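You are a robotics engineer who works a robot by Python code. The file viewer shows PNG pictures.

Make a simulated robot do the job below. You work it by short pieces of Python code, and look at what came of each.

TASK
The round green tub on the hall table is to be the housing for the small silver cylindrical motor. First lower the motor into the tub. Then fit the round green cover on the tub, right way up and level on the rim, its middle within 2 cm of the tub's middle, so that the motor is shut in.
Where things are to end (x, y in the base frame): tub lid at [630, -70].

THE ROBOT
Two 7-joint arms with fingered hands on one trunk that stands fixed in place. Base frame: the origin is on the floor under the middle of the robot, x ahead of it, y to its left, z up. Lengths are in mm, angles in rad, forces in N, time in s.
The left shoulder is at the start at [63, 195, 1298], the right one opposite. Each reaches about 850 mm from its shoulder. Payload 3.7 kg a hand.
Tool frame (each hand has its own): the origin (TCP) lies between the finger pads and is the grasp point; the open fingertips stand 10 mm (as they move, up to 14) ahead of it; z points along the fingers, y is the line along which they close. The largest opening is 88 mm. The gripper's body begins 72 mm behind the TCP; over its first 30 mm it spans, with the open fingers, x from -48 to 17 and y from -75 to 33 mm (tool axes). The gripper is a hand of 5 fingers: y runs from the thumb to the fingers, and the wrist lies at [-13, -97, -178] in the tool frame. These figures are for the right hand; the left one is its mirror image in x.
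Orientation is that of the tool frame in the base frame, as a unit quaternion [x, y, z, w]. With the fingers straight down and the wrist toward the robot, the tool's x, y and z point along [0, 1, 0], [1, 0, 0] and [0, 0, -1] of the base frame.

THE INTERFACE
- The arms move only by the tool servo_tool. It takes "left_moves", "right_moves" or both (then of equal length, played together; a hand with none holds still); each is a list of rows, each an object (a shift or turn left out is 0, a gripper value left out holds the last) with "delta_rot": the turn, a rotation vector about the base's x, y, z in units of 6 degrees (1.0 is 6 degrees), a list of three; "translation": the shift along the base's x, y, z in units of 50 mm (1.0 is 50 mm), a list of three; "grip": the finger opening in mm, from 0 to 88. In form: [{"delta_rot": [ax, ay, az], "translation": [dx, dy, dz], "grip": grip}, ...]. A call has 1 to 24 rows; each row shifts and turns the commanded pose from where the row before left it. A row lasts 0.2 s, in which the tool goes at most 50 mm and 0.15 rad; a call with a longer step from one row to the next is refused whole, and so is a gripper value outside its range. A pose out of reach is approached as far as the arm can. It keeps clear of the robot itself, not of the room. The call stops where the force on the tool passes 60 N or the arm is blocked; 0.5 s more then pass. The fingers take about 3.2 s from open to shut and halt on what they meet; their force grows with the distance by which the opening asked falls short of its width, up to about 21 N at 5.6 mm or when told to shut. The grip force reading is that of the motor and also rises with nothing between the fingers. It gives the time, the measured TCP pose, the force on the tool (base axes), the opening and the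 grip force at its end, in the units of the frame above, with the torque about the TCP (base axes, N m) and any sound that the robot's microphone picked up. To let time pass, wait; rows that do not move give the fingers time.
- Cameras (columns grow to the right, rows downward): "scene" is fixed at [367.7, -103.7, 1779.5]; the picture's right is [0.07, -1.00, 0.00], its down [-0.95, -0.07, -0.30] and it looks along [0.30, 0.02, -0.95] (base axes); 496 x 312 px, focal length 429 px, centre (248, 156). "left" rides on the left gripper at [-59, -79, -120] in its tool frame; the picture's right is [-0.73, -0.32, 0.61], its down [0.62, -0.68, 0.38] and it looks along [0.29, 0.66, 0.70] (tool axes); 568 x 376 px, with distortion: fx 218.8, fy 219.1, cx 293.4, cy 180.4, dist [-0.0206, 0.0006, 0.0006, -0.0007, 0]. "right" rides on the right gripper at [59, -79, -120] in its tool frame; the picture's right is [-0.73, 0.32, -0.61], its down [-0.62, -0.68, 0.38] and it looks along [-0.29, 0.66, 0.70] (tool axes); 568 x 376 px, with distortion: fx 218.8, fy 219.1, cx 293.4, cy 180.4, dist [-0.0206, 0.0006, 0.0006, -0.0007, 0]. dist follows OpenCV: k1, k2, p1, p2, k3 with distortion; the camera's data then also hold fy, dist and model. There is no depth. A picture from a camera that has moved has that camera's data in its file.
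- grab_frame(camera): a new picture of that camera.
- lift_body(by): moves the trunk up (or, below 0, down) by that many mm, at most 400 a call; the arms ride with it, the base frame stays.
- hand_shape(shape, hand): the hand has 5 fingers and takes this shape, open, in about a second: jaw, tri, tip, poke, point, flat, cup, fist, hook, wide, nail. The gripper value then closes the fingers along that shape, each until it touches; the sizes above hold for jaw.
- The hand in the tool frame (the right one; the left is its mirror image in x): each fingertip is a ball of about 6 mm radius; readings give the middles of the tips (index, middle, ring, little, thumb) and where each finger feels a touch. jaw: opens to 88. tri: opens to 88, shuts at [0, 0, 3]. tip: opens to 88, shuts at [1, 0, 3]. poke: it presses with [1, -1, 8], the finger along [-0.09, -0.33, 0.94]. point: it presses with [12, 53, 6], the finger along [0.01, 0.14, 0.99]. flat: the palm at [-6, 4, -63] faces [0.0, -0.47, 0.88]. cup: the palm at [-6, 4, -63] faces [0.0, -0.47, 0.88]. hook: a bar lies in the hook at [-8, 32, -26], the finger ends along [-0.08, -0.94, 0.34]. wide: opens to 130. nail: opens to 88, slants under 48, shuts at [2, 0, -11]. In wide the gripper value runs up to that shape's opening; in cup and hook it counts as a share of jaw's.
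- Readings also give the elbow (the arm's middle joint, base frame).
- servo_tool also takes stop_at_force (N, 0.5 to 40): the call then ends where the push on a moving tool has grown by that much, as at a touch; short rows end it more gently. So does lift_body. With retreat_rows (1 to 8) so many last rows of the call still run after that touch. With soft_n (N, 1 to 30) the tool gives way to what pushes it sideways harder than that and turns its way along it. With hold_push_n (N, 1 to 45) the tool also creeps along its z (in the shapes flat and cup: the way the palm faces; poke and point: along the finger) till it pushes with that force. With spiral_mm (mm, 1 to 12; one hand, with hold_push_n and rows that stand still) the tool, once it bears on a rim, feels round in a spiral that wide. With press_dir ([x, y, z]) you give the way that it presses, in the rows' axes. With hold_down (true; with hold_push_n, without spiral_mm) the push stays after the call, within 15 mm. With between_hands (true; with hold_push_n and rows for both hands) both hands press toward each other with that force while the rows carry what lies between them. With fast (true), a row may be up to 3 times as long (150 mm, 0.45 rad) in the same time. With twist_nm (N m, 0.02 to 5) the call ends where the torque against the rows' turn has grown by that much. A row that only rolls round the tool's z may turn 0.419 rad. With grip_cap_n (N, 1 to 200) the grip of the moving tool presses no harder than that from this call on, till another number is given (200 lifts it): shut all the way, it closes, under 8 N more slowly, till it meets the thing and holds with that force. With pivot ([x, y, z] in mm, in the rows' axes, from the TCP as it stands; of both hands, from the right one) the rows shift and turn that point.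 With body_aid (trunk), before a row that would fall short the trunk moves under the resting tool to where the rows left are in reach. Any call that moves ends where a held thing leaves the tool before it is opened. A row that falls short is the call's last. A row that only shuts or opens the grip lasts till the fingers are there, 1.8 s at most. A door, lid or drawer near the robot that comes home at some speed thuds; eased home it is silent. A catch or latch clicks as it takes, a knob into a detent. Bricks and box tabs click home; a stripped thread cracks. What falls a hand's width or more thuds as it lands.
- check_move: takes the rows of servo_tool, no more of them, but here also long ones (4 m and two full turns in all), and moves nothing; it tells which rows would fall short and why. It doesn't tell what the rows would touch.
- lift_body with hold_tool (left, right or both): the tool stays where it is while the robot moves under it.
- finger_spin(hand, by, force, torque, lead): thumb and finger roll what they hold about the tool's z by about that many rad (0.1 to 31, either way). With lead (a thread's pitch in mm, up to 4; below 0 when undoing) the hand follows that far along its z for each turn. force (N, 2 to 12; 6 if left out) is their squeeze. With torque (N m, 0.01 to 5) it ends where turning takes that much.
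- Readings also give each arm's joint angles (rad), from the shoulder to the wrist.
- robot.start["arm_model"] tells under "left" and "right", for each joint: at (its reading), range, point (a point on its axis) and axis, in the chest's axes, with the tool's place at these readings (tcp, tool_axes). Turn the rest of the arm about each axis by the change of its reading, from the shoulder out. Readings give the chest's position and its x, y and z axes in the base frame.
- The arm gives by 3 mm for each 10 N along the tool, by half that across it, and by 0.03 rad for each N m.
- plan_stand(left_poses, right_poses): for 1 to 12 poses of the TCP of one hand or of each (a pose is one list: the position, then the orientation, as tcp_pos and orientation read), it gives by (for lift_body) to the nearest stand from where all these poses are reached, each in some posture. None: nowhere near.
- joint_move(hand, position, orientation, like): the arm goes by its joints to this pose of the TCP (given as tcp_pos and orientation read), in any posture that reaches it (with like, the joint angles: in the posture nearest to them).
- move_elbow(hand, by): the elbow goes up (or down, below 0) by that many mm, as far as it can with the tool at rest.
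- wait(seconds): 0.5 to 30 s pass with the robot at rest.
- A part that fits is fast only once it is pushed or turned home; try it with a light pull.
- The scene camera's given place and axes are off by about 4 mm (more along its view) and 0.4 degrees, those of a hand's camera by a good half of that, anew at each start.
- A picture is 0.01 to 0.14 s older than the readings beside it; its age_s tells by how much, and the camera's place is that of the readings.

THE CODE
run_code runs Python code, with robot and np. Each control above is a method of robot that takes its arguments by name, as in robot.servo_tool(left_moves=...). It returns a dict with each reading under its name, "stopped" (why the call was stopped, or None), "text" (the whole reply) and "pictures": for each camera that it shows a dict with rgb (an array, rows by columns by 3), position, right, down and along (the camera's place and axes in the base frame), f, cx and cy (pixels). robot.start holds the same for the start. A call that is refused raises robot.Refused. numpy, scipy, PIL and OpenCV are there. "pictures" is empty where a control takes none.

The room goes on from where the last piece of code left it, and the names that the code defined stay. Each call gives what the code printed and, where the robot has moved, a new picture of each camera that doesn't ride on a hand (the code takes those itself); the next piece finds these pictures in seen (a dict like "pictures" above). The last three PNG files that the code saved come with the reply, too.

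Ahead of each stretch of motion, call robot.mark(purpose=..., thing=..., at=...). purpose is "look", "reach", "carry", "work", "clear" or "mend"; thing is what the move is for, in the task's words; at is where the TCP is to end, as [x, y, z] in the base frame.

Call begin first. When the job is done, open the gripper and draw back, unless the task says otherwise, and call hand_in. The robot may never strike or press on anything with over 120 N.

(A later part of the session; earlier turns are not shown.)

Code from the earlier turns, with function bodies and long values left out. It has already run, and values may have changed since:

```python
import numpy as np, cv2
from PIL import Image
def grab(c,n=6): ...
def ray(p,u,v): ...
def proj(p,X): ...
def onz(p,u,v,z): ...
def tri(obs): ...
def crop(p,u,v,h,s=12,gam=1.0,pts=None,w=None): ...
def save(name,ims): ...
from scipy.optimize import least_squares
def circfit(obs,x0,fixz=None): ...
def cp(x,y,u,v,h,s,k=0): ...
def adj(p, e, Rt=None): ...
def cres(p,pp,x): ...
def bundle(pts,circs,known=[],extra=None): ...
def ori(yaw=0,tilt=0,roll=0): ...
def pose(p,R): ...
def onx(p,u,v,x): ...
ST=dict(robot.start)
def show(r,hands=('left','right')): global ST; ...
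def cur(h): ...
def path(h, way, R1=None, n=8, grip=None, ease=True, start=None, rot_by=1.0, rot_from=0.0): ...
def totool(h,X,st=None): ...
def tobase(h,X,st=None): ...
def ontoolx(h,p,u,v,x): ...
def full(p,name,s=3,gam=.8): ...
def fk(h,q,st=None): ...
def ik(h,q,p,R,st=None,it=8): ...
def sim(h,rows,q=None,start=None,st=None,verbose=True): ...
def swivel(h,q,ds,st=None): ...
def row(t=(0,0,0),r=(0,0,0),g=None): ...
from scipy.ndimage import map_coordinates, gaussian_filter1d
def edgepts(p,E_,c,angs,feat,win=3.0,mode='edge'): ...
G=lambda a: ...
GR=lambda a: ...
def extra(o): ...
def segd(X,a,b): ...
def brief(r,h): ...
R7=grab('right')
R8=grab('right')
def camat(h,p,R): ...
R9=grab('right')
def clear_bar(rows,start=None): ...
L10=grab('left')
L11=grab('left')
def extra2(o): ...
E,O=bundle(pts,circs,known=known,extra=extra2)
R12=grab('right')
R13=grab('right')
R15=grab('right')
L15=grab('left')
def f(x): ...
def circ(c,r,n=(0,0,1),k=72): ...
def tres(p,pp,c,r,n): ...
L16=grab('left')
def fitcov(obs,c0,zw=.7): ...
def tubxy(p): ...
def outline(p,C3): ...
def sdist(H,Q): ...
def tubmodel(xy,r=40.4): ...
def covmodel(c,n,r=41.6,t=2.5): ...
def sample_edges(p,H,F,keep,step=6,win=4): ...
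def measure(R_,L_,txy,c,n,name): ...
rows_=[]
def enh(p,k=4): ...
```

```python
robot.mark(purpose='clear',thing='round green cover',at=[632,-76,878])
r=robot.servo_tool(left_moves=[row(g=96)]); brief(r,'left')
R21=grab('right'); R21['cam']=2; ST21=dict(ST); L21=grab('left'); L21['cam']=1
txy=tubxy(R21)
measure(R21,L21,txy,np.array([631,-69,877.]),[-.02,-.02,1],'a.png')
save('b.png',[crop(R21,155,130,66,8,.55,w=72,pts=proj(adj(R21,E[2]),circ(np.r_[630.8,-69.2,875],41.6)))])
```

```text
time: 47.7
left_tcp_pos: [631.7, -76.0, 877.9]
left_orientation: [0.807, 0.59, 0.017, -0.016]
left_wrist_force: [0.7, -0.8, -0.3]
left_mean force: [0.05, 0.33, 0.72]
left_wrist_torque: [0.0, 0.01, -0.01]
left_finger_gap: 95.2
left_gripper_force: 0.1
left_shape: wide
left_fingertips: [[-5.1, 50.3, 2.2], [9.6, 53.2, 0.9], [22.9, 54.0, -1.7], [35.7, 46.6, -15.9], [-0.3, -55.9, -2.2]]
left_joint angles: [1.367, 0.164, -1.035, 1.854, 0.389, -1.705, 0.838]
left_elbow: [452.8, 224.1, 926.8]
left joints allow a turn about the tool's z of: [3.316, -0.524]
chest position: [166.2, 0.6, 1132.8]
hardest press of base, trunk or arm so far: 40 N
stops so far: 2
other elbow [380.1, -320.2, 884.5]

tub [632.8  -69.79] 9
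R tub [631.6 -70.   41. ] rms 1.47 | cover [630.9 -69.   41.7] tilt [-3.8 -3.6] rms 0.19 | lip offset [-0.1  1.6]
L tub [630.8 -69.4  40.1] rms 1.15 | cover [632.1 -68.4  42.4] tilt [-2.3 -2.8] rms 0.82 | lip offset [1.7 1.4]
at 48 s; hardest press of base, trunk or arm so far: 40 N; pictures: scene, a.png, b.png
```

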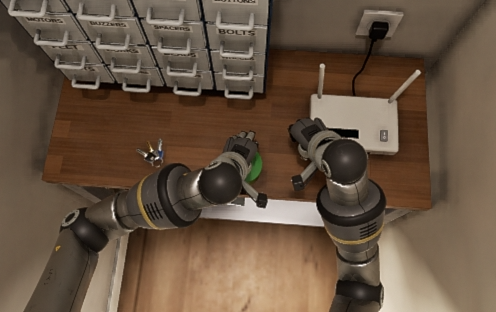

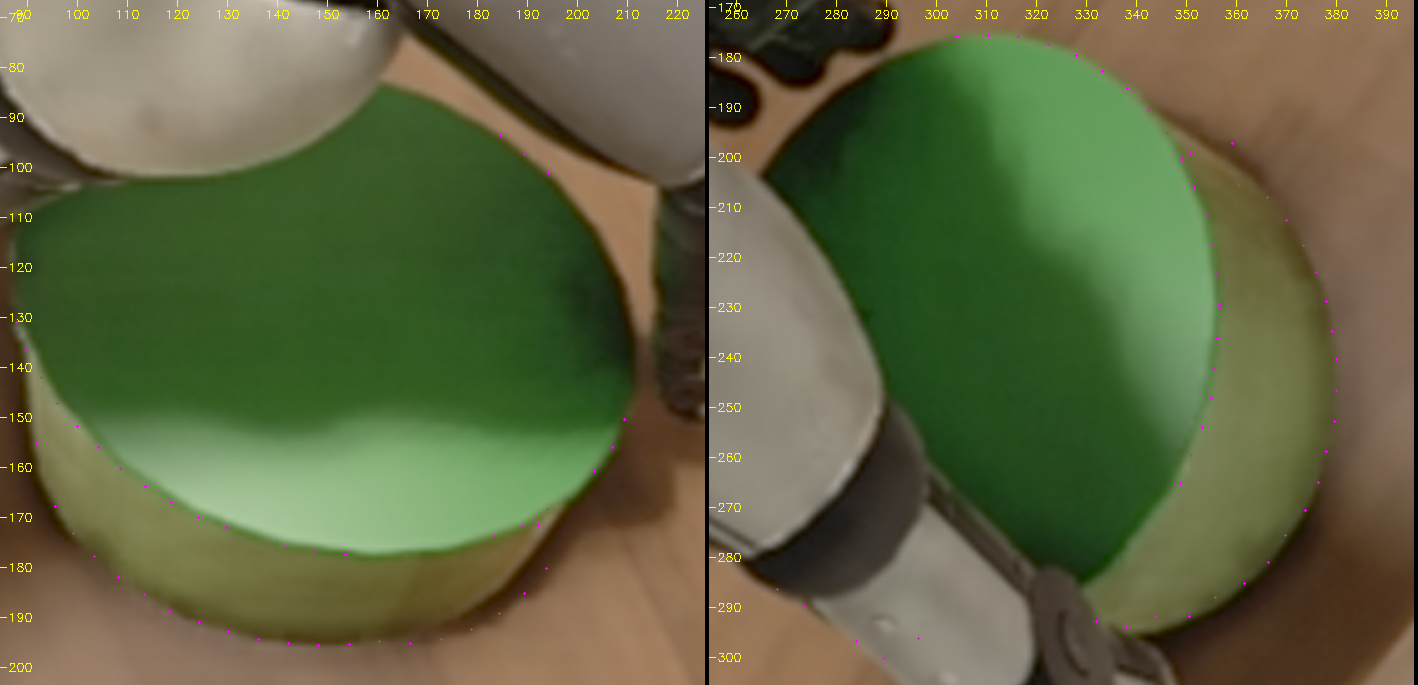

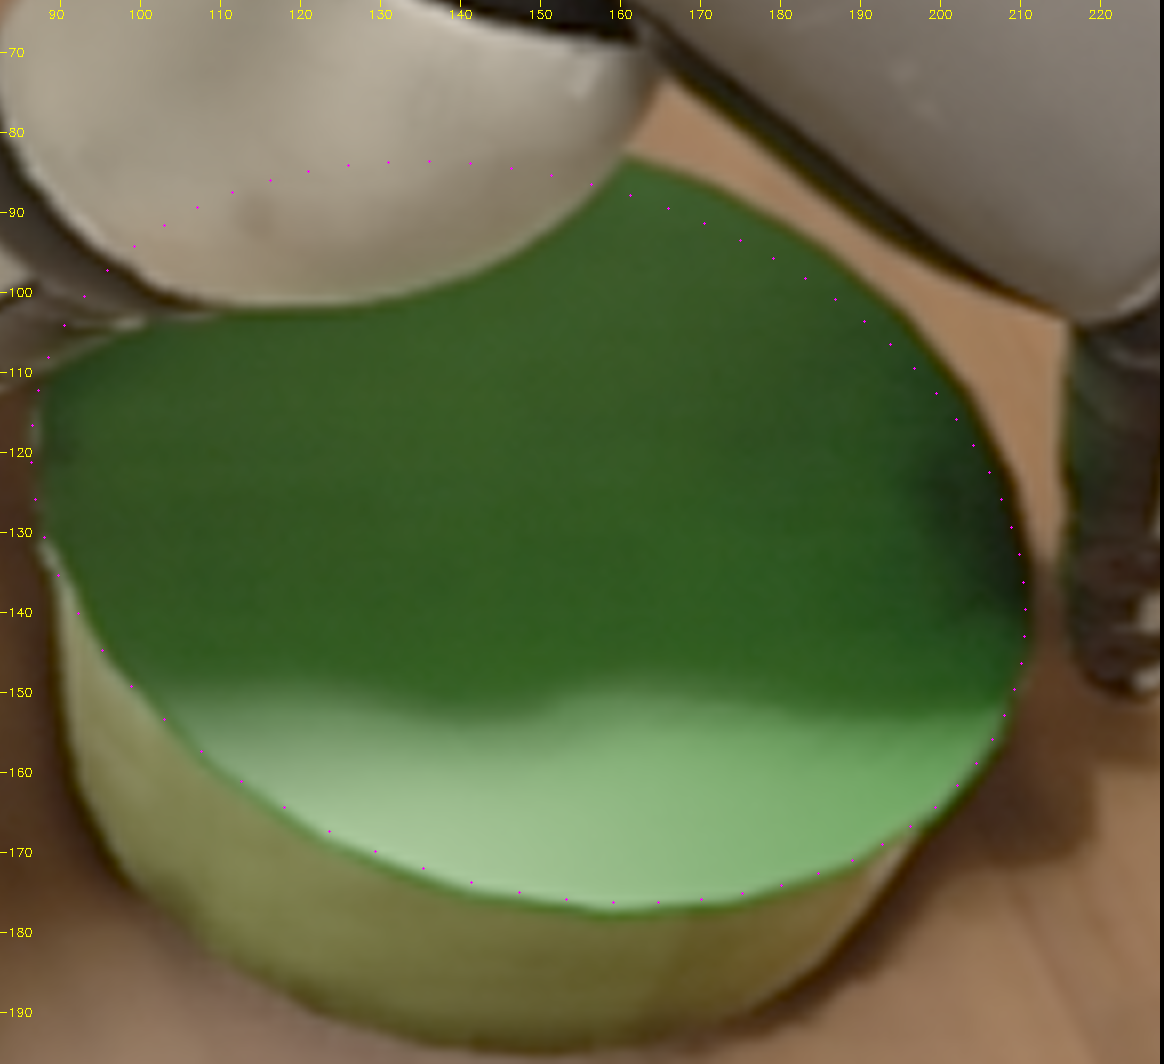

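```python
RP_=ori(-18,1,0); fl=np.array(ST['left_fingertips'])
g=np.array([648,-58,879.3+6])-RP_.apply(fl[0]); print(g,(g+RP_.apply(fl)).round(1))
robot.mark(purpose='work',thing='round green cover',at=[float(round(a)) for a in g-[0,0,4]])
p,R=cur('left')
ll=[row((0,0,5)),row((0,0,8))]+path('left',[p+[0,0,20],g+[0,0,14],g+[0,0,4]],RP_,n=5,start=(p+[0,0,13],R))
q,s_=sim('left',ll)
c=robot.check_move(left_moves=ll)['text'];print(c)
if c.startswith('every row'):
    r=robot.servo_tool(left_moves=ll); brief(r,'left')
    r=robot.servo_tool(left_moves=[row((0,0,-2))]*7,stop_at_force=10); brief(r,'left')
if r.get('left_touch'): print([None if t is None else tobase('left',t).round(1) for t in r['left_touch']])
print(tobase('left',ST['left_fingertips']).round(1))
R22=grab('right'); R22['cam']=2; ST22=dict(ST); L22=grab('left'); L22['cam']=1
txy=tubxy(R22)
save('b.png',[crop(R22,155,130,66,8,.55,w=72,pts=proj(adj(R22,E[2]),circ(np.r_[630.8,-69.2,875],41.6)))])
save('a.png',[crop(L22,330,190,66,8,.55,w=72)])
```

```text
[601.70861379 -37.59655951 886.62180889] [[648.  -58.  885.3]
 [655.3 -44.9 886.7]
 [660.1 -32.5 889.3]
 [656.8 -18.  903.3]
 [548.4 -20.6 887.8]]
left tcp [602. -38. 891.] elbow [437. 265. 917.] wrist [ 511.    5. 1067.] q [ 1.31  0.28 -0.97  2.06  0.43 -1.74  0.86] table gap 152 max|y| 265
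every row is in reach
left fingertips at the last pose, as now bent (base frame): [[646.0, -58.0, 888.0], [654.0, -46.0, 889.0], [659.0, -33.0, 892.0], [656.0, -19.0, 906.0], [547.0, -20.0, 890.0]]
time: 49.5
left_tcp_pos: [599.2, -35.7, 889.0]
left_orientation: [0.809, 0.587, 0.007, 0.008]
left_wrist_force: [0.6, -0.2, 1.2]
left_wrist_torque: [-0.01, -0.04, -0.03]
left_finger_gap: 92.3
left_gripper_force: 0.0
left_shape: wide
left_fingertips: [[-5.1, 50.3, 2.2], [9.6, 53.2, 0.9], [22.9, 54.0, -1.7], [36.2, 51.2, -17.8], [0.5, -53.7, 0.4]]
left_joint angles: [1.401, 0.347, -1.082, 2.072, 0.503, -1.693, 0.967]
left_elbow: [451.7, 282.7, 939.9]
left joints allow a turn about the tool's z of: [4.014, -0.524]
chest position: [166.4, 0.7, 1132.7]
hardest press of base, trunk or arm so far: 40 N
stops so far: 2
other elbow [380.1, -320.2, 884.5]

time: 51.5
left_tcp_pos: [599.7, -37.1, 885.0]
left_orientation: [0.808, 0.588, 0.011, 0.017]
left_wrist_force: [0.3, 0.0, 3.0]
left_wrist_torque: [0.01, -0.18, -0.01]
left_finger_gap: 94.5
left_gripper_force: 0.0
left_shape: wide
left_fingertips: [[-5.1, 54.7, 0.1], [8.8, 55.5, 0.7], [22.9, 54.0, -1.7], [36.2, 51.2, -17.8], [0.5, -53.7, 0.4]]
left_touch: [-, [8.9, 58.1, 6.4], -, -, -]
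left_joint angles: [1.386, 0.353, -1.087, 2.073, 0.475, -1.669, 0.969]
left_elbow: [449.1, 287.5, 937.5]
left joints allow a turn about the tool's z of: [4.014, -0.524]
chest position: [166.1, 0.6, 1132.7]
hardest press of base, trunk or arm so far: 40 N
stops so far: 2
stopped in row 7 (left hand): the force on the tool changed by as much as was asked; the commanded pose now lies on the row's line, as far along as the tool got
other elbow [380.1, -320.2, 884.5]

[None, array([657.9, -46.6, 880.9]), None, None, None]
[[650.1 -58.8 887.1]
 [655.2 -45.8 886.5]
 [658.  -31.9 888.8]
 [658.8 -18.1 904.8]
 [548.8 -20.1 882.4]]
tub [632.47 -68.82] 9
at 52 s; hardest press of base, trunk or arm so far: 40 N; pictures: scene, b.png, a.png
```

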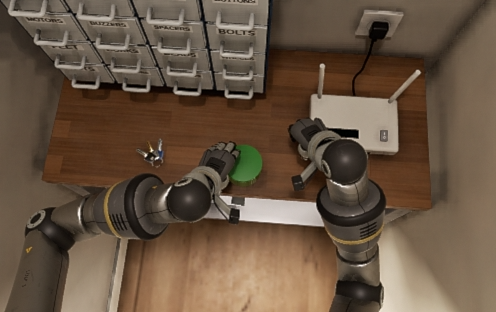

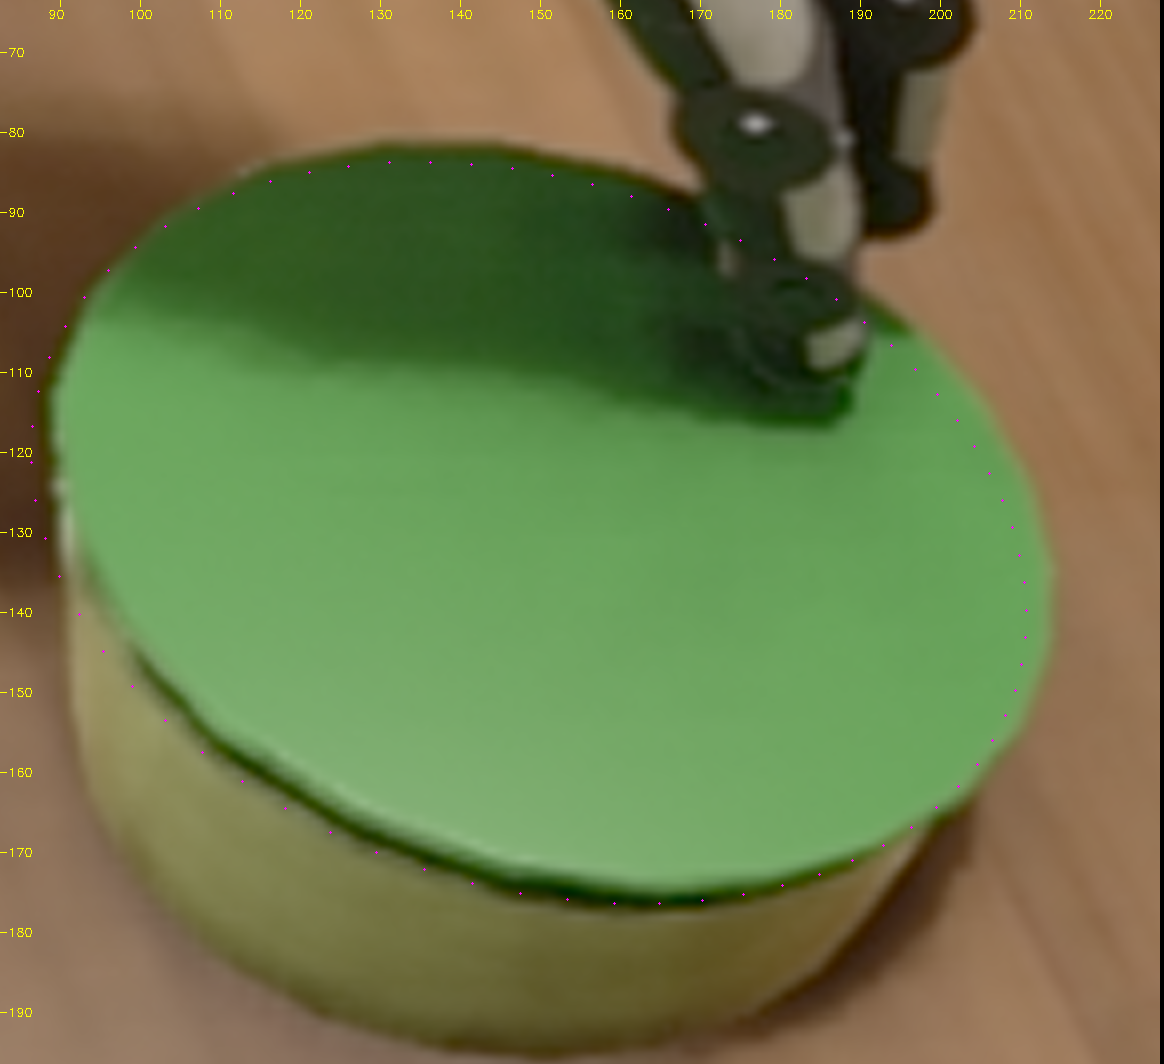

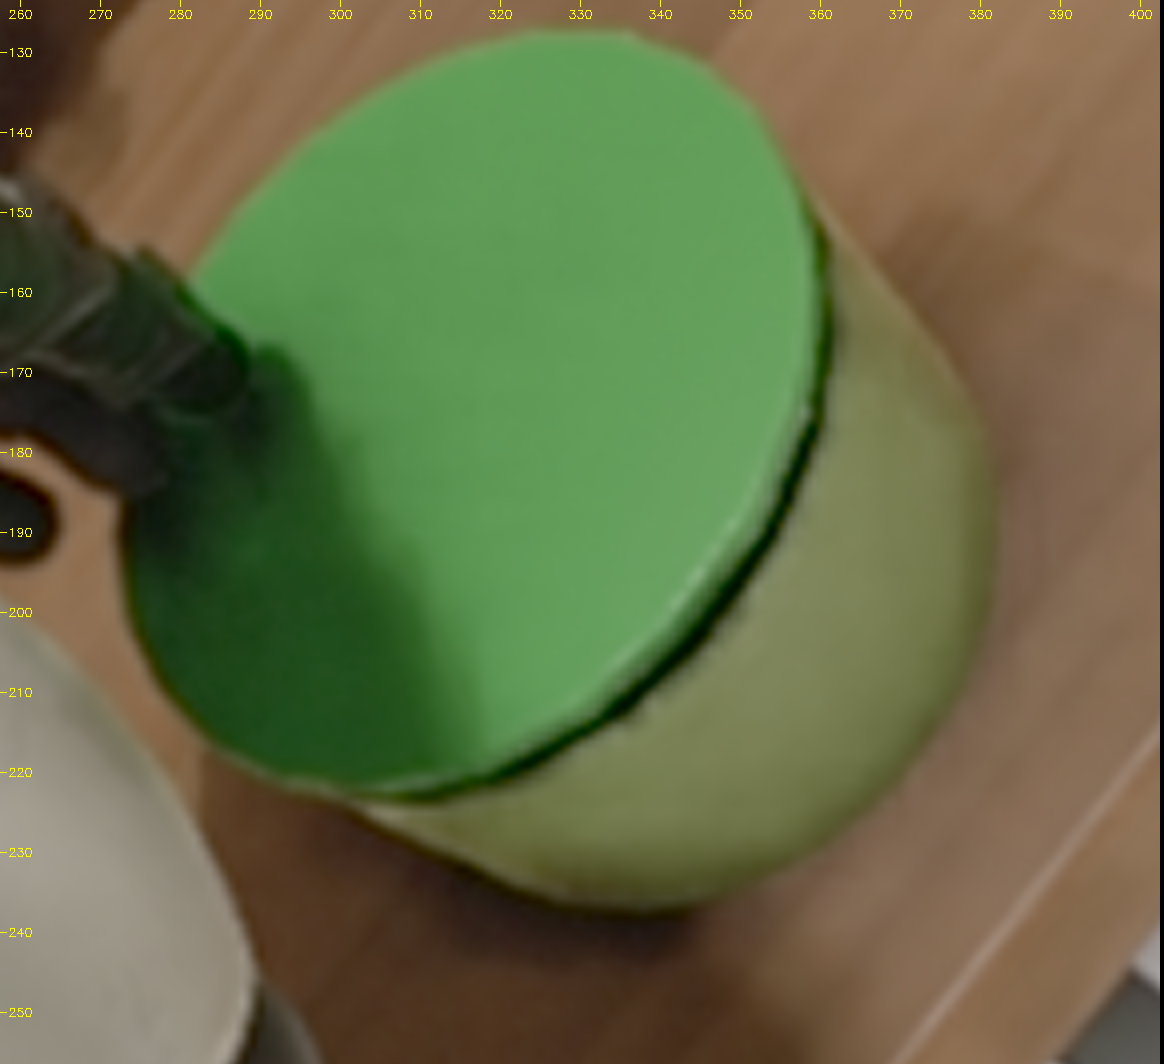

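```python
Ra=adj(R22,E[2]);La=adj(L22,E[1])
cr_=lambda L:[(83-.5+x/8,64-.5+y/8) for x,y in L]
cl_=lambda L:[(258-.5+x/8,124-.5+y/8) for x,y in L]
def covfit(p,c,keep,n=(0,0)):
    pa=adj(p,E[p['cam']]); F=p['rgb'][...,1]-p['rgb'][...,0]; c=np.array(c,float); x=np.r_[c[:2],1+n[0],1+n[1],41.6]
    for it in range(2):
        ec=sample_edges(p,outline(pa,covmodel([x[0],x[1],c[2]],[x[2]-1,x[3]-1,1],x[4],t=1.2)),F,keep,step=5)
        sc=least_squares(lambda x:np.r_[sdist(outline(pa,covmodel(np.array([x[0],x[1],c[2]]),[x[2]-1,x[3]-1,1],x[4],t=1.2)),ec),(x[4]-41.6)*1],x,diff_step=[1e-4,1e-3,2e-3,2e-3,1e-3],loss='soft_l1',f_scale=.5); x=sc.x
    print('cover',x[[0,1,4]].round(1),'tilt',np.degrees(x[2:4]-1).round(1),'rms',sc.fun.std().round(2)); return x,ec
xr,er=covfit(R22,[632,-69,880.3],lambda u,v:not(165<u<197 and v<110))
xl,el=covfit(L22,[631,-69,880.3],lambda u,v:not(u<284 and 155<v<190))
tR=cr_([(64,600),(70,700),(85,790),(130,870),(200,945),(300,1005),(420,1045),(540,1057),(660,1043),(780,1003),(850,935),(905,865)])
tL=cl_([(830,225),(890,290),(960,385),(995,480),(998,560),(975,670),(920,760),(840,840),(740,895),(640,908),(540,895),(450,858),(370,820)])
for nm,p,e in (('R',Ra,tR),('L',La,tL)):
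    st=least_squares(lambda x:sdist(outline(p,tubmodel(x[:2],x[2])),e),[631,-69,40.3],diff_step=[1e-4,1e-3,1e-3]); print(nm,'tub',st.x.round(1),st.fun.round(1))
save('a.png',[crop(R22,135,160,24,14,.6,w=50)]);save('b.png',[crop(L22,335,190,42,12,.6,w=36)])
```

```text
cover [631.8 -70.5  41.1] tilt [0.3 0.3] rms 0.21
cover [631.3 -71.9  41.4] tilt [-0.1  0.6] rms 0.28
R tub [631.4 -69.3  41. ] [-0.3 -0.   0.2  0.1  0.3  0.  -0.1 -0.3 -0.4  0.6 -0.3  0.1]
L tub [630.4 -71.6  40.6] [-0.3  0.4  0.  -0.1 -0.2  0.3 -0.   0.   0.2 -0.5 -0.1  0.2  0.1]
at 52 s; hardest press of base, trunk or arm so far: 40 N; pictures: a.png, b.png
```

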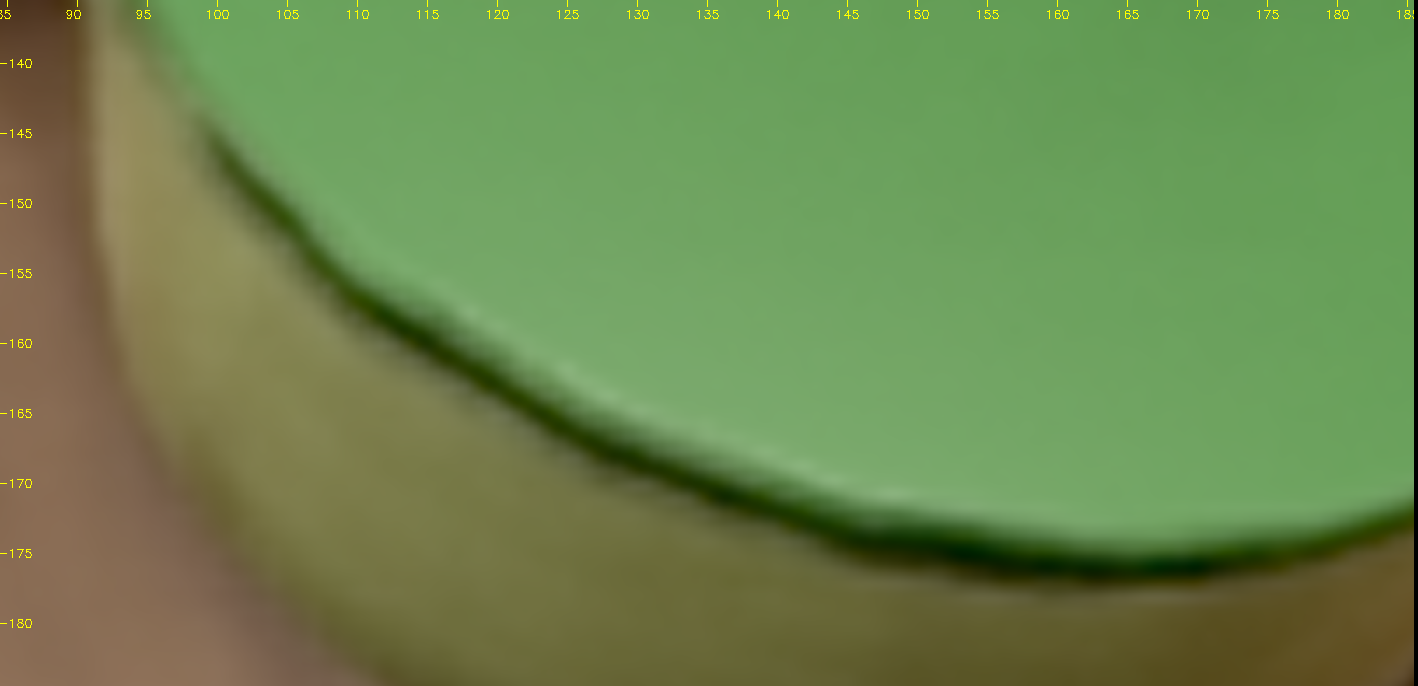

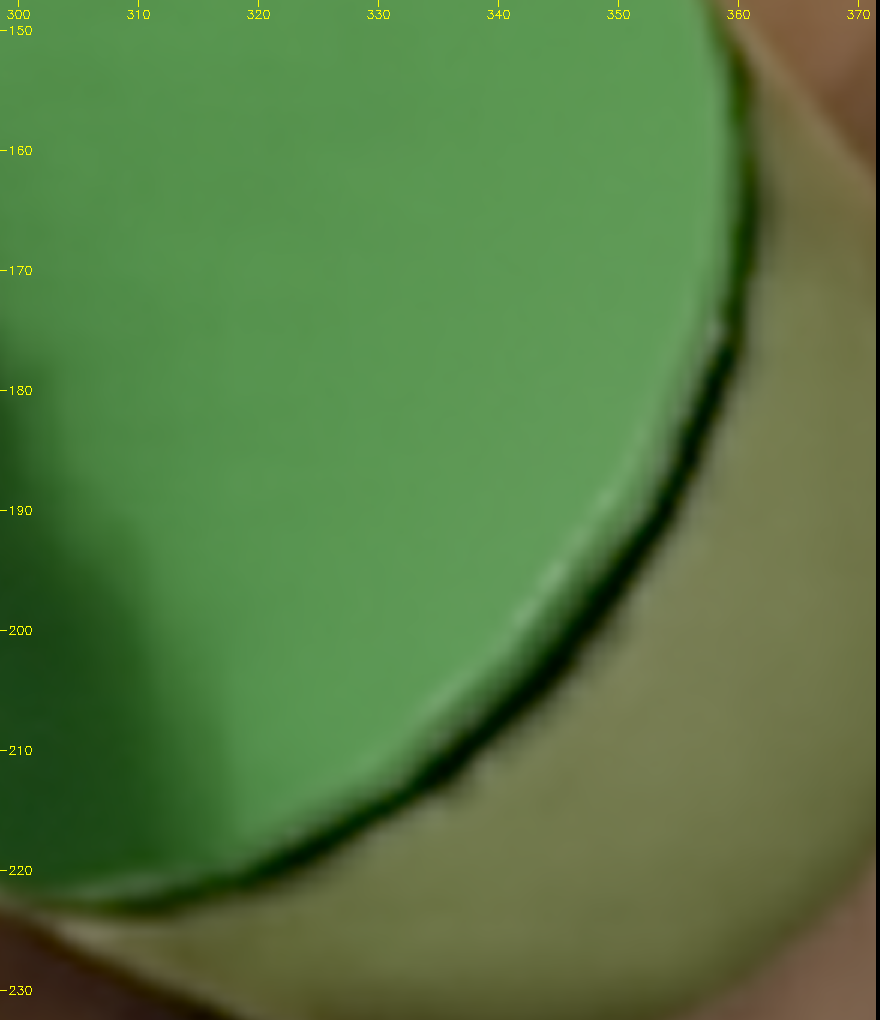

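```python
RP_=ori(-18,1.2,0)
g=np.array([631.8,-70.5,880.5+9.2])-RP_.apply([1,0,0]); print(g)
robot.mark(purpose='work',thing='round green cover',at=[float(round(a)) for a in g-[0,0,6]])
p,R=cur('left')
ll=[row((0,0,5))]+path('left',[p+[0,0,12],g+[0,0,9],g+[0,0,4]],RP_,n=10,start=(p+[0,0,4],R),grip=38)
r=robot.servo_tool(left_moves=ll,grip_cap_n=200); brief(r,'left')
print(tobase('left',ST['left_fingertips']).round(1))
R23=grab('right'); R23['cam']=2; ST23=dict(ST); L23=grab('left'); L23['cam']=1
save('b.png',[crop(R23,155,130,66,8,.55,w=72,pts=proj(adj(R23,E[2]),circ([631.8,-70.5,880.3],41.1)))])
save('a.png',[crop(L23,325,237,68,7,.55,w=70)])
```

```text
[631.49098301 -71.45105652 889.7       ]
time: 54.0
left_tcp_pos: [630.6, -71.0, 893.8]
left_orientation: [0.812, 0.584, -0.001, 0.0]
left_wrist_force: [-0.7, -0.9, -0.4]
left_wrist_torque: [-0.02, 0.01, -0.02]
left_finger_gap: 37.8
left_gripper_force: 0.1
left_shape: wide
left_fingertips: [[-5.2, 24.7, 3.8], [9.3, 24.9, 3.2], [22.6, 25.5, 0.4], [35.3, 26.9, -9.5], [0.5, -24.8, 3.0]]
left_joint angles: [1.454, 0.229, -1.077, 1.88, 0.517, -1.658, 0.913]
left_elbow: [467.4, 243.6, 950.8]
left joints allow a turn about the tool's z of: [3.665, -0.873]
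chest position: [166.3, 0.6, 1132.7]
hardest press of base, trunk or arm so far: 40 N
stops so far: 2
other elbow [380.1, -320.2, 884.5]

[[652.4 -83.8 890. ]
 [657.2 -70.1 890.6]
 [662.  -57.7 893.3]
 [667.3 -46.1 903.2]
 [607.2 -62.6 890.8]]
at 54 s; hardest press of base, trunk or arm so far: 40 N; pictures: scene, b.png, a.png
```

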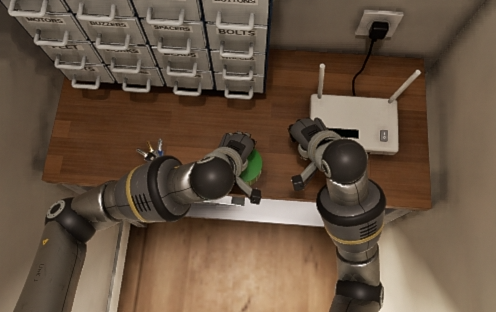

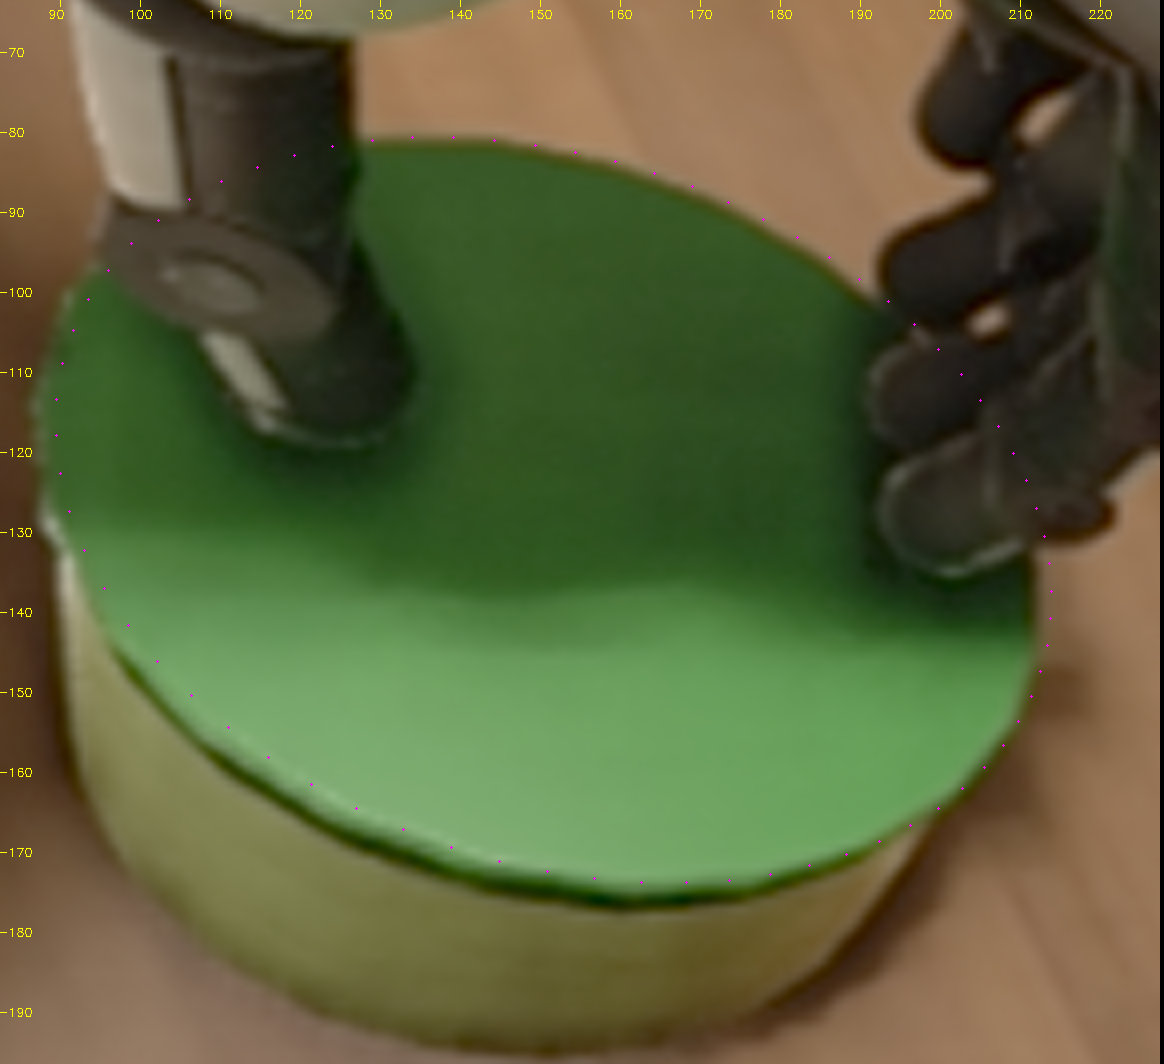

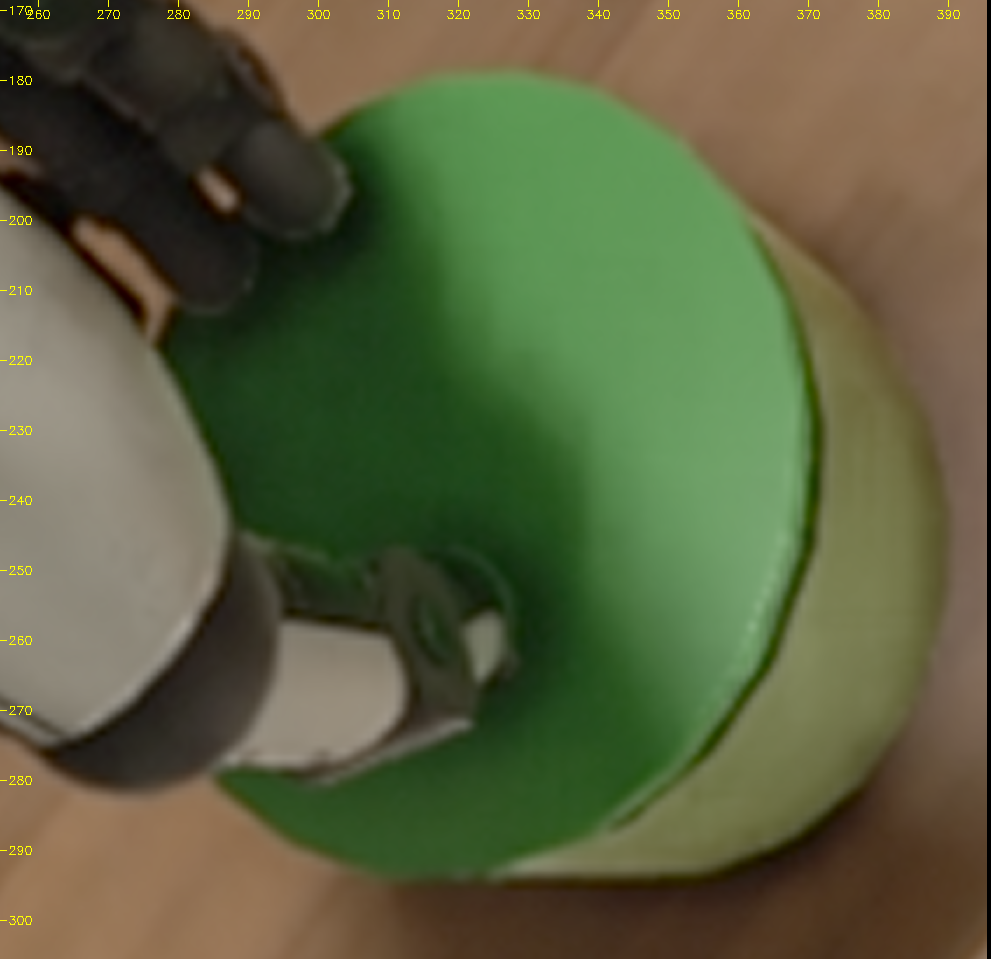

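```python
r=robot.servo_tool(left_moves=[row((0,0,-2))]+[row((0,0,-1.5))]*10,stop_at_force=20); brief(r,'left')
if r.get('left_touch'): print([None if t is None else tobase('left',t).round(1) for t in r['left_touch']])
print(tobase('left',ST['left_fingertips']).round(1))
R24=grab('right'); R24['cam']=2; ST24=dict(ST); L24=grab('left'); L24['cam']=1
save('b.png',[crop(R24,155,130,66,8,.55,w=72,pts=proj(adj(R24,E[2]),circ([631,-69.5,875.3],41.1)))])
save('a.png',[crop(L24,325,237,68,7,.55,w=70)])
```

```text
time: 57.0
left_tcp_pos: [633.5, -73.1, 890.4]
left_orientation: [0.813, 0.582, 0.006, 0.006]
left_wrist_force: [-1.2, 0.1, 4.6]
left_wrist_torque: [0.03, -0.07, 0.01]
left_finger_gap: 38.6
left_gripper_force: 0.0
left_shape: wide
left_fingertips: [[-5.2, 24.7, 3.8], [8.5, 25.1, 4.1], [22.6, 25.5, 0.4], [35.3, 26.9, -9.5], [-0.3, -25.5, 2.8]]
left_touch: [-, [8.0, 24.1, 11.0], -, -, [-3.2, -29.7, 10.3]]
left_joint angles: [1.443, 0.23, -1.084, 1.881, 0.49, -1.639, 0.909]
left_elbow: [465.1, 247.1, 948.7]
left joints allow a turn about the tool's z of: [3.665, -0.873]
chest position: [166.0, 0.7, 1132.6]
hardest press of base, trunk or arm so far: 40 N
stops so far: 2
stopped in row 11 (left hand): the force on the tool changed by as much as was asked; the commanded pose now lies on the row's line, as far along as the tool got
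other elbow [379.8, -321.7, 880.3]

[None, array([659.1, -73.3, 879.8]), None, None, array([604.5, -66.6, 879.6])]
[[655.3 -86.  887. ]
 [660.1 -73.2 886.7]
 [664.9 -59.9 890.5]
 [670.2 -48.3 900.4]
 [609.3 -65.2 887.2]]
at 57 s; hardest press of base, trunk or arm so far: 40 N; pictures: scene, b.png, a.png
```

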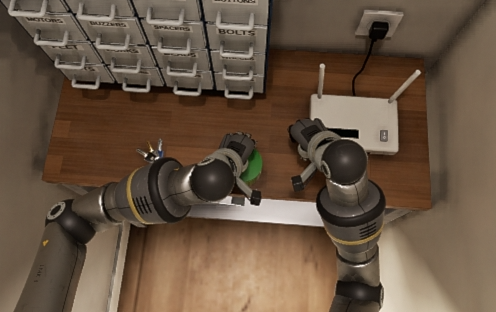

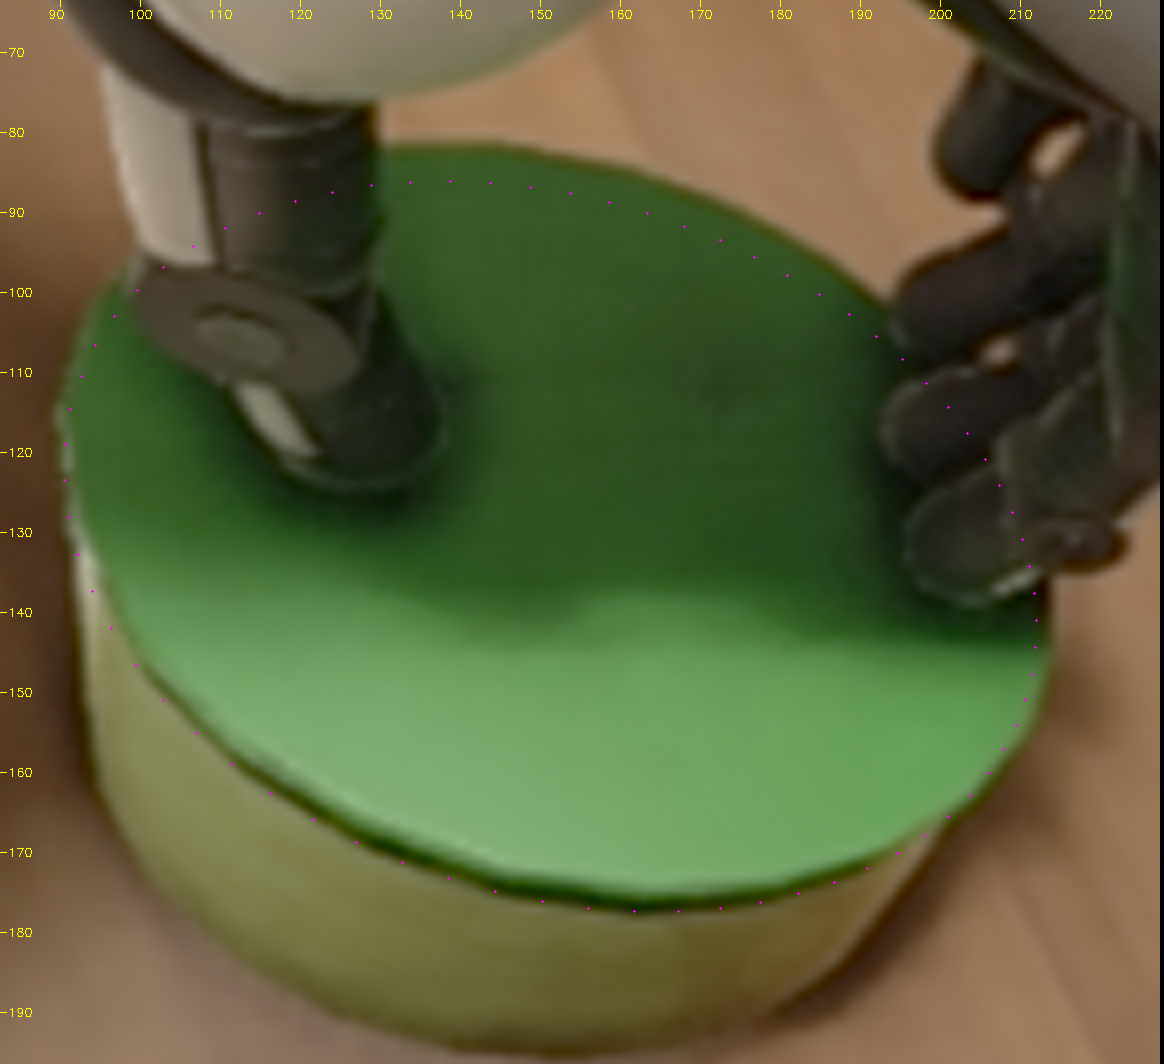

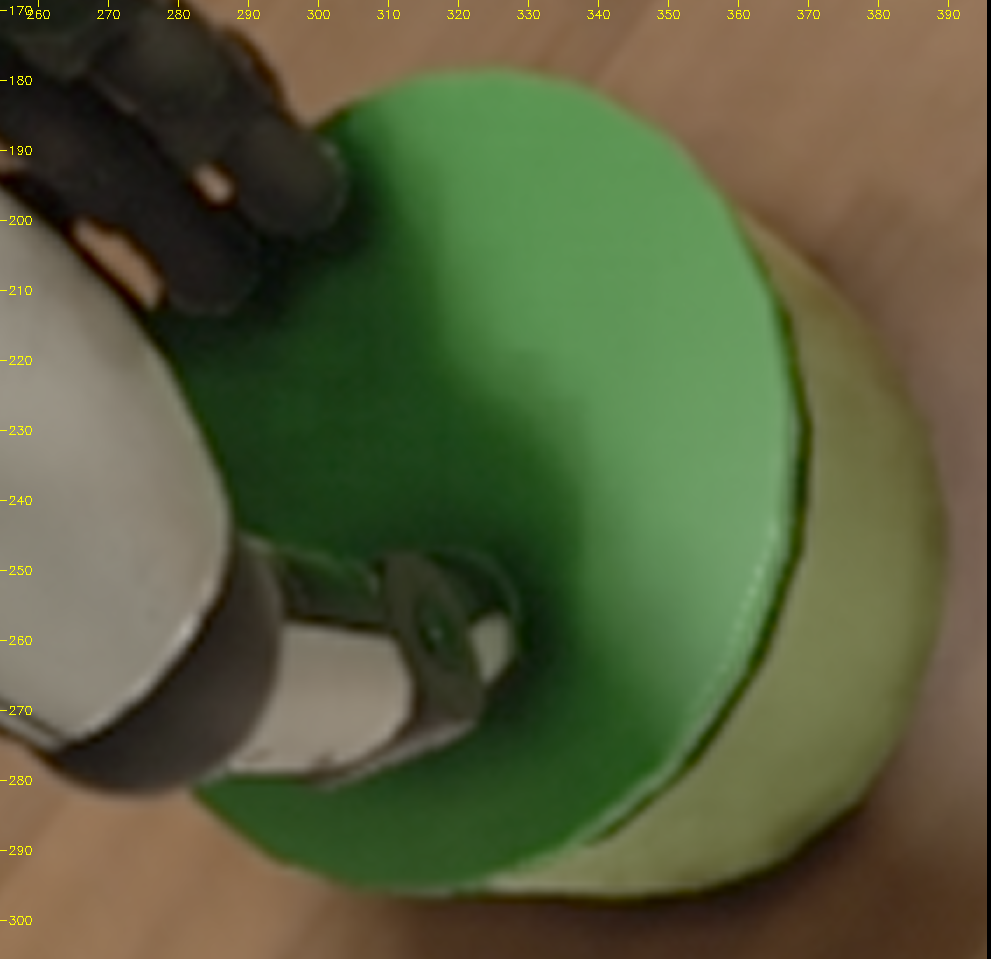

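```python
r=robot.servo_tool(left_moves=[row()]*10,hold_push_n=35,press_dir=[0,0,-1]); brief(r,'left')
if r.get('left_touch'): print([None if t is None else tobase('left',t).round(1) for t in r['left_touch']])
print(tobase('left',ST['left_fingertips']).round(1))
R25=grab('right'); R25['cam']=2; ST25=dict(ST); L25=grab('left'); L25['cam']=1
save('b.png',[crop(R25,155,130,66,8,.55,w=72,pts=proj(adj(R25,E[2]),circ([632,-69.8,875.3],41.1)))])
save('a.png',[crop(L25,325,237,68,7,.55,w=70)])
```

```text
time: 59.4
left_tcp_pos: [634.3, -74.7, 885.7]
left_orientation: [0.81, 0.586, 0.011, 0.019]
left_wrist_force: [2.7, -1.7, 34.7]
left_mean force: [2.6, -0.48, 28.73]
left_wrist_torque: [0.01, -0.56, 0.03]
left_finger_gap: 34.8
left_gripper_force: 0.1
left_shape: wide
left_fingertips: [[-5.2, 23.0, 2.8], [10.2, 23.1, 0.7], [22.7, 24.9, 0.9], [35.3, 26.9, -9.5], [-0.6, -16.0, 1.1]]
left_touch: [[-2.2, 24.6, 9.4], [13.3, 22.0, 8.3], [27.1, 24.7, 5.7], -, [1.8, -17.4, 7.6]]
left_joint angles: [1.426, 0.232, -1.086, 1.878, 0.457, -1.611, 0.918]
left_elbow: [460.9, 248.0, 943.4]
left joints allow a turn about the tool's z of: [3.316, -0.698]
chest position: [163.8, 0.2, 1133.7]
hardest press of base, trunk or arm so far: 40 N
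stops so far: 2
other elbow [378.2, -320.1, 882.3]

[array([657.3, -84.6, 877.4]), array([659.7, -69.1, 878.3]), array([666.4, -56.8, 881. ]), None, array([618.7, -67.7, 877.3])]
[[654.6 -86.9 883.9]
 [659.4 -72.2 886. ]
 [665.1 -60.9 885.8]
 [670.5 -49.4 896.2]
 [619.  -70.3 883.9]]
at 59 s; hardest press of base, trunk or arm so far: 40 N; pictures: scene, b.png, a.png
```

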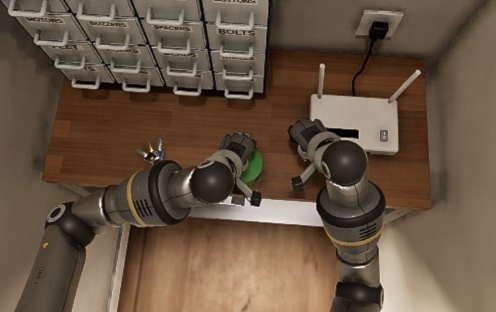

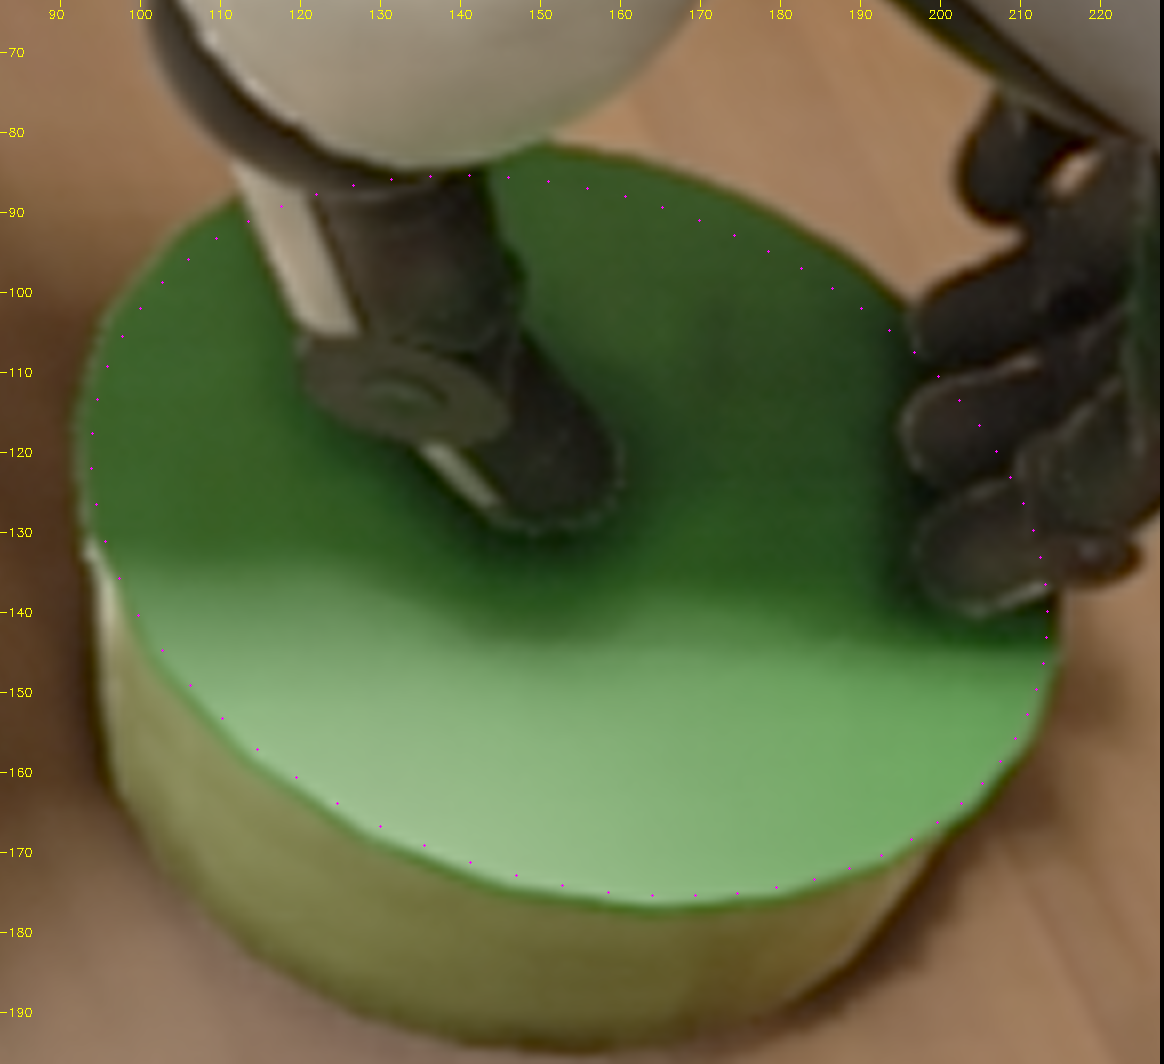

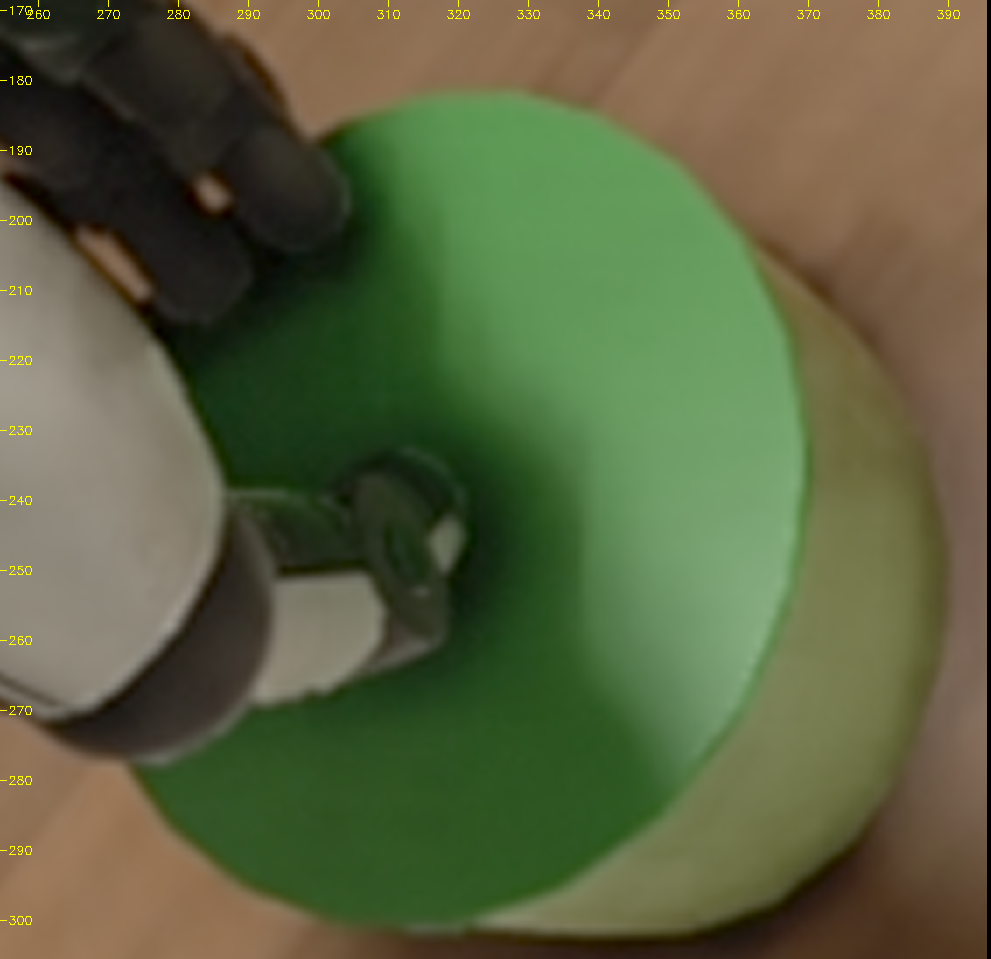

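```python
r=robot.servo_tool(left_moves=[row((0,0,4)),row((0,0,6)),row((0,0,7)),row((0,0,5))]); brief(r,'left')
print(tobase('left',ST['left_fingertips']).round(1))
R26=grab('right'); R26['cam']=2; ST26=dict(ST); L26=grab('left'); L26['cam']=1
kR=lambda u,v:(v>143) or (u<100 and v>104) or (152<u<190 and v<110)
for nm,p,z in (('R21',R21,878.3),('R22',R22,880),('R23',R23,880),('R24',R24,880),('R25',R25,878.3),('R26',R26,878.3)):
    k=kR
    if nm=='R21': k=lambda u,v:(v>112) or u>164
    if nm=='R22': k=lambda u,v:not(165<u<197 and v<110)
    print(nm,end=' ');covfit(p,[632,-70,z],k)
save('b.png',[crop(R26,155,130,66,8,.55,w=72,pts=proj(adj(R26,E[2]),circ([633,-69.8,875.3],41.1)))])
save('a.png',[crop(L26,325,237,68,7,.55,w=70)])
```

```text
time: 61.3
left_tcp_pos: [631.8, -70.5, 888.8]
left_orientation: [0.809, 0.587, 0.0, 0.003]
left_wrist_force: [0.5, 0.3, 2.5]
left_wrist_torque: [-0.02, -0.05, 0.02]
left_finger_gap: 37.2
left_gripper_force: 0.0
left_shape: wide
left_fingertips: [[-5.0, 24.9, 3.0], [10.2, 25.9, 2.9], [23.1, 25.4, 0.0], [35.3, 26.9, -9.5], [-0.2, -24.9, 2.6]]
left_touch: [[-8.1, 27.6, 10.0], [9.7, 23.1, 9.6], -, -, -]
left_joint angles: [1.435, 0.225, -1.072, 1.878, 0.494, -1.651, 0.909]
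left_elbow: [463.8, 244.4, 945.2]
left joints allow a turn about the tool's z of: [3.665, -0.873]
chest position: [166.6, -0.4, 1133.5]
hardest press of base, trunk or arm so far: 40 N
stops so far: 2
other elbow [379.9, -320.5, 883.9]

[[653.9 -83.  885.9]
 [659.6 -68.9 886. ]
 [663.1 -56.4 888.8]
 [668.3 -45.2 898.3]
 [608.1 -63.  886.1]]
R21 cover [630.2 -70.1  41.2] tilt [-3.9 -4.8] rms 0.21
R22 cover [631.9 -70.3  41.2] tilt [0.3 0.3] rms 0.21
R23 cover [630.7 -70.3  41.1] tilt [-0.4  0.2] rms 0.21
R24 cover [631.4 -69.1  41.4] tilt [-0.4 -0.1] rms 0.19
R25 cover [631.6 -70.2  41.7] tilt [-3.6 -3. ] rms 0.18
R26 cover [631.2 -68.4  41.7] tilt [-0.6 -0.1] rms 0.18
at 61 s; hardest press of base, trunk or arm so far: 40 N; pictures: scene, b.png, a.png
```

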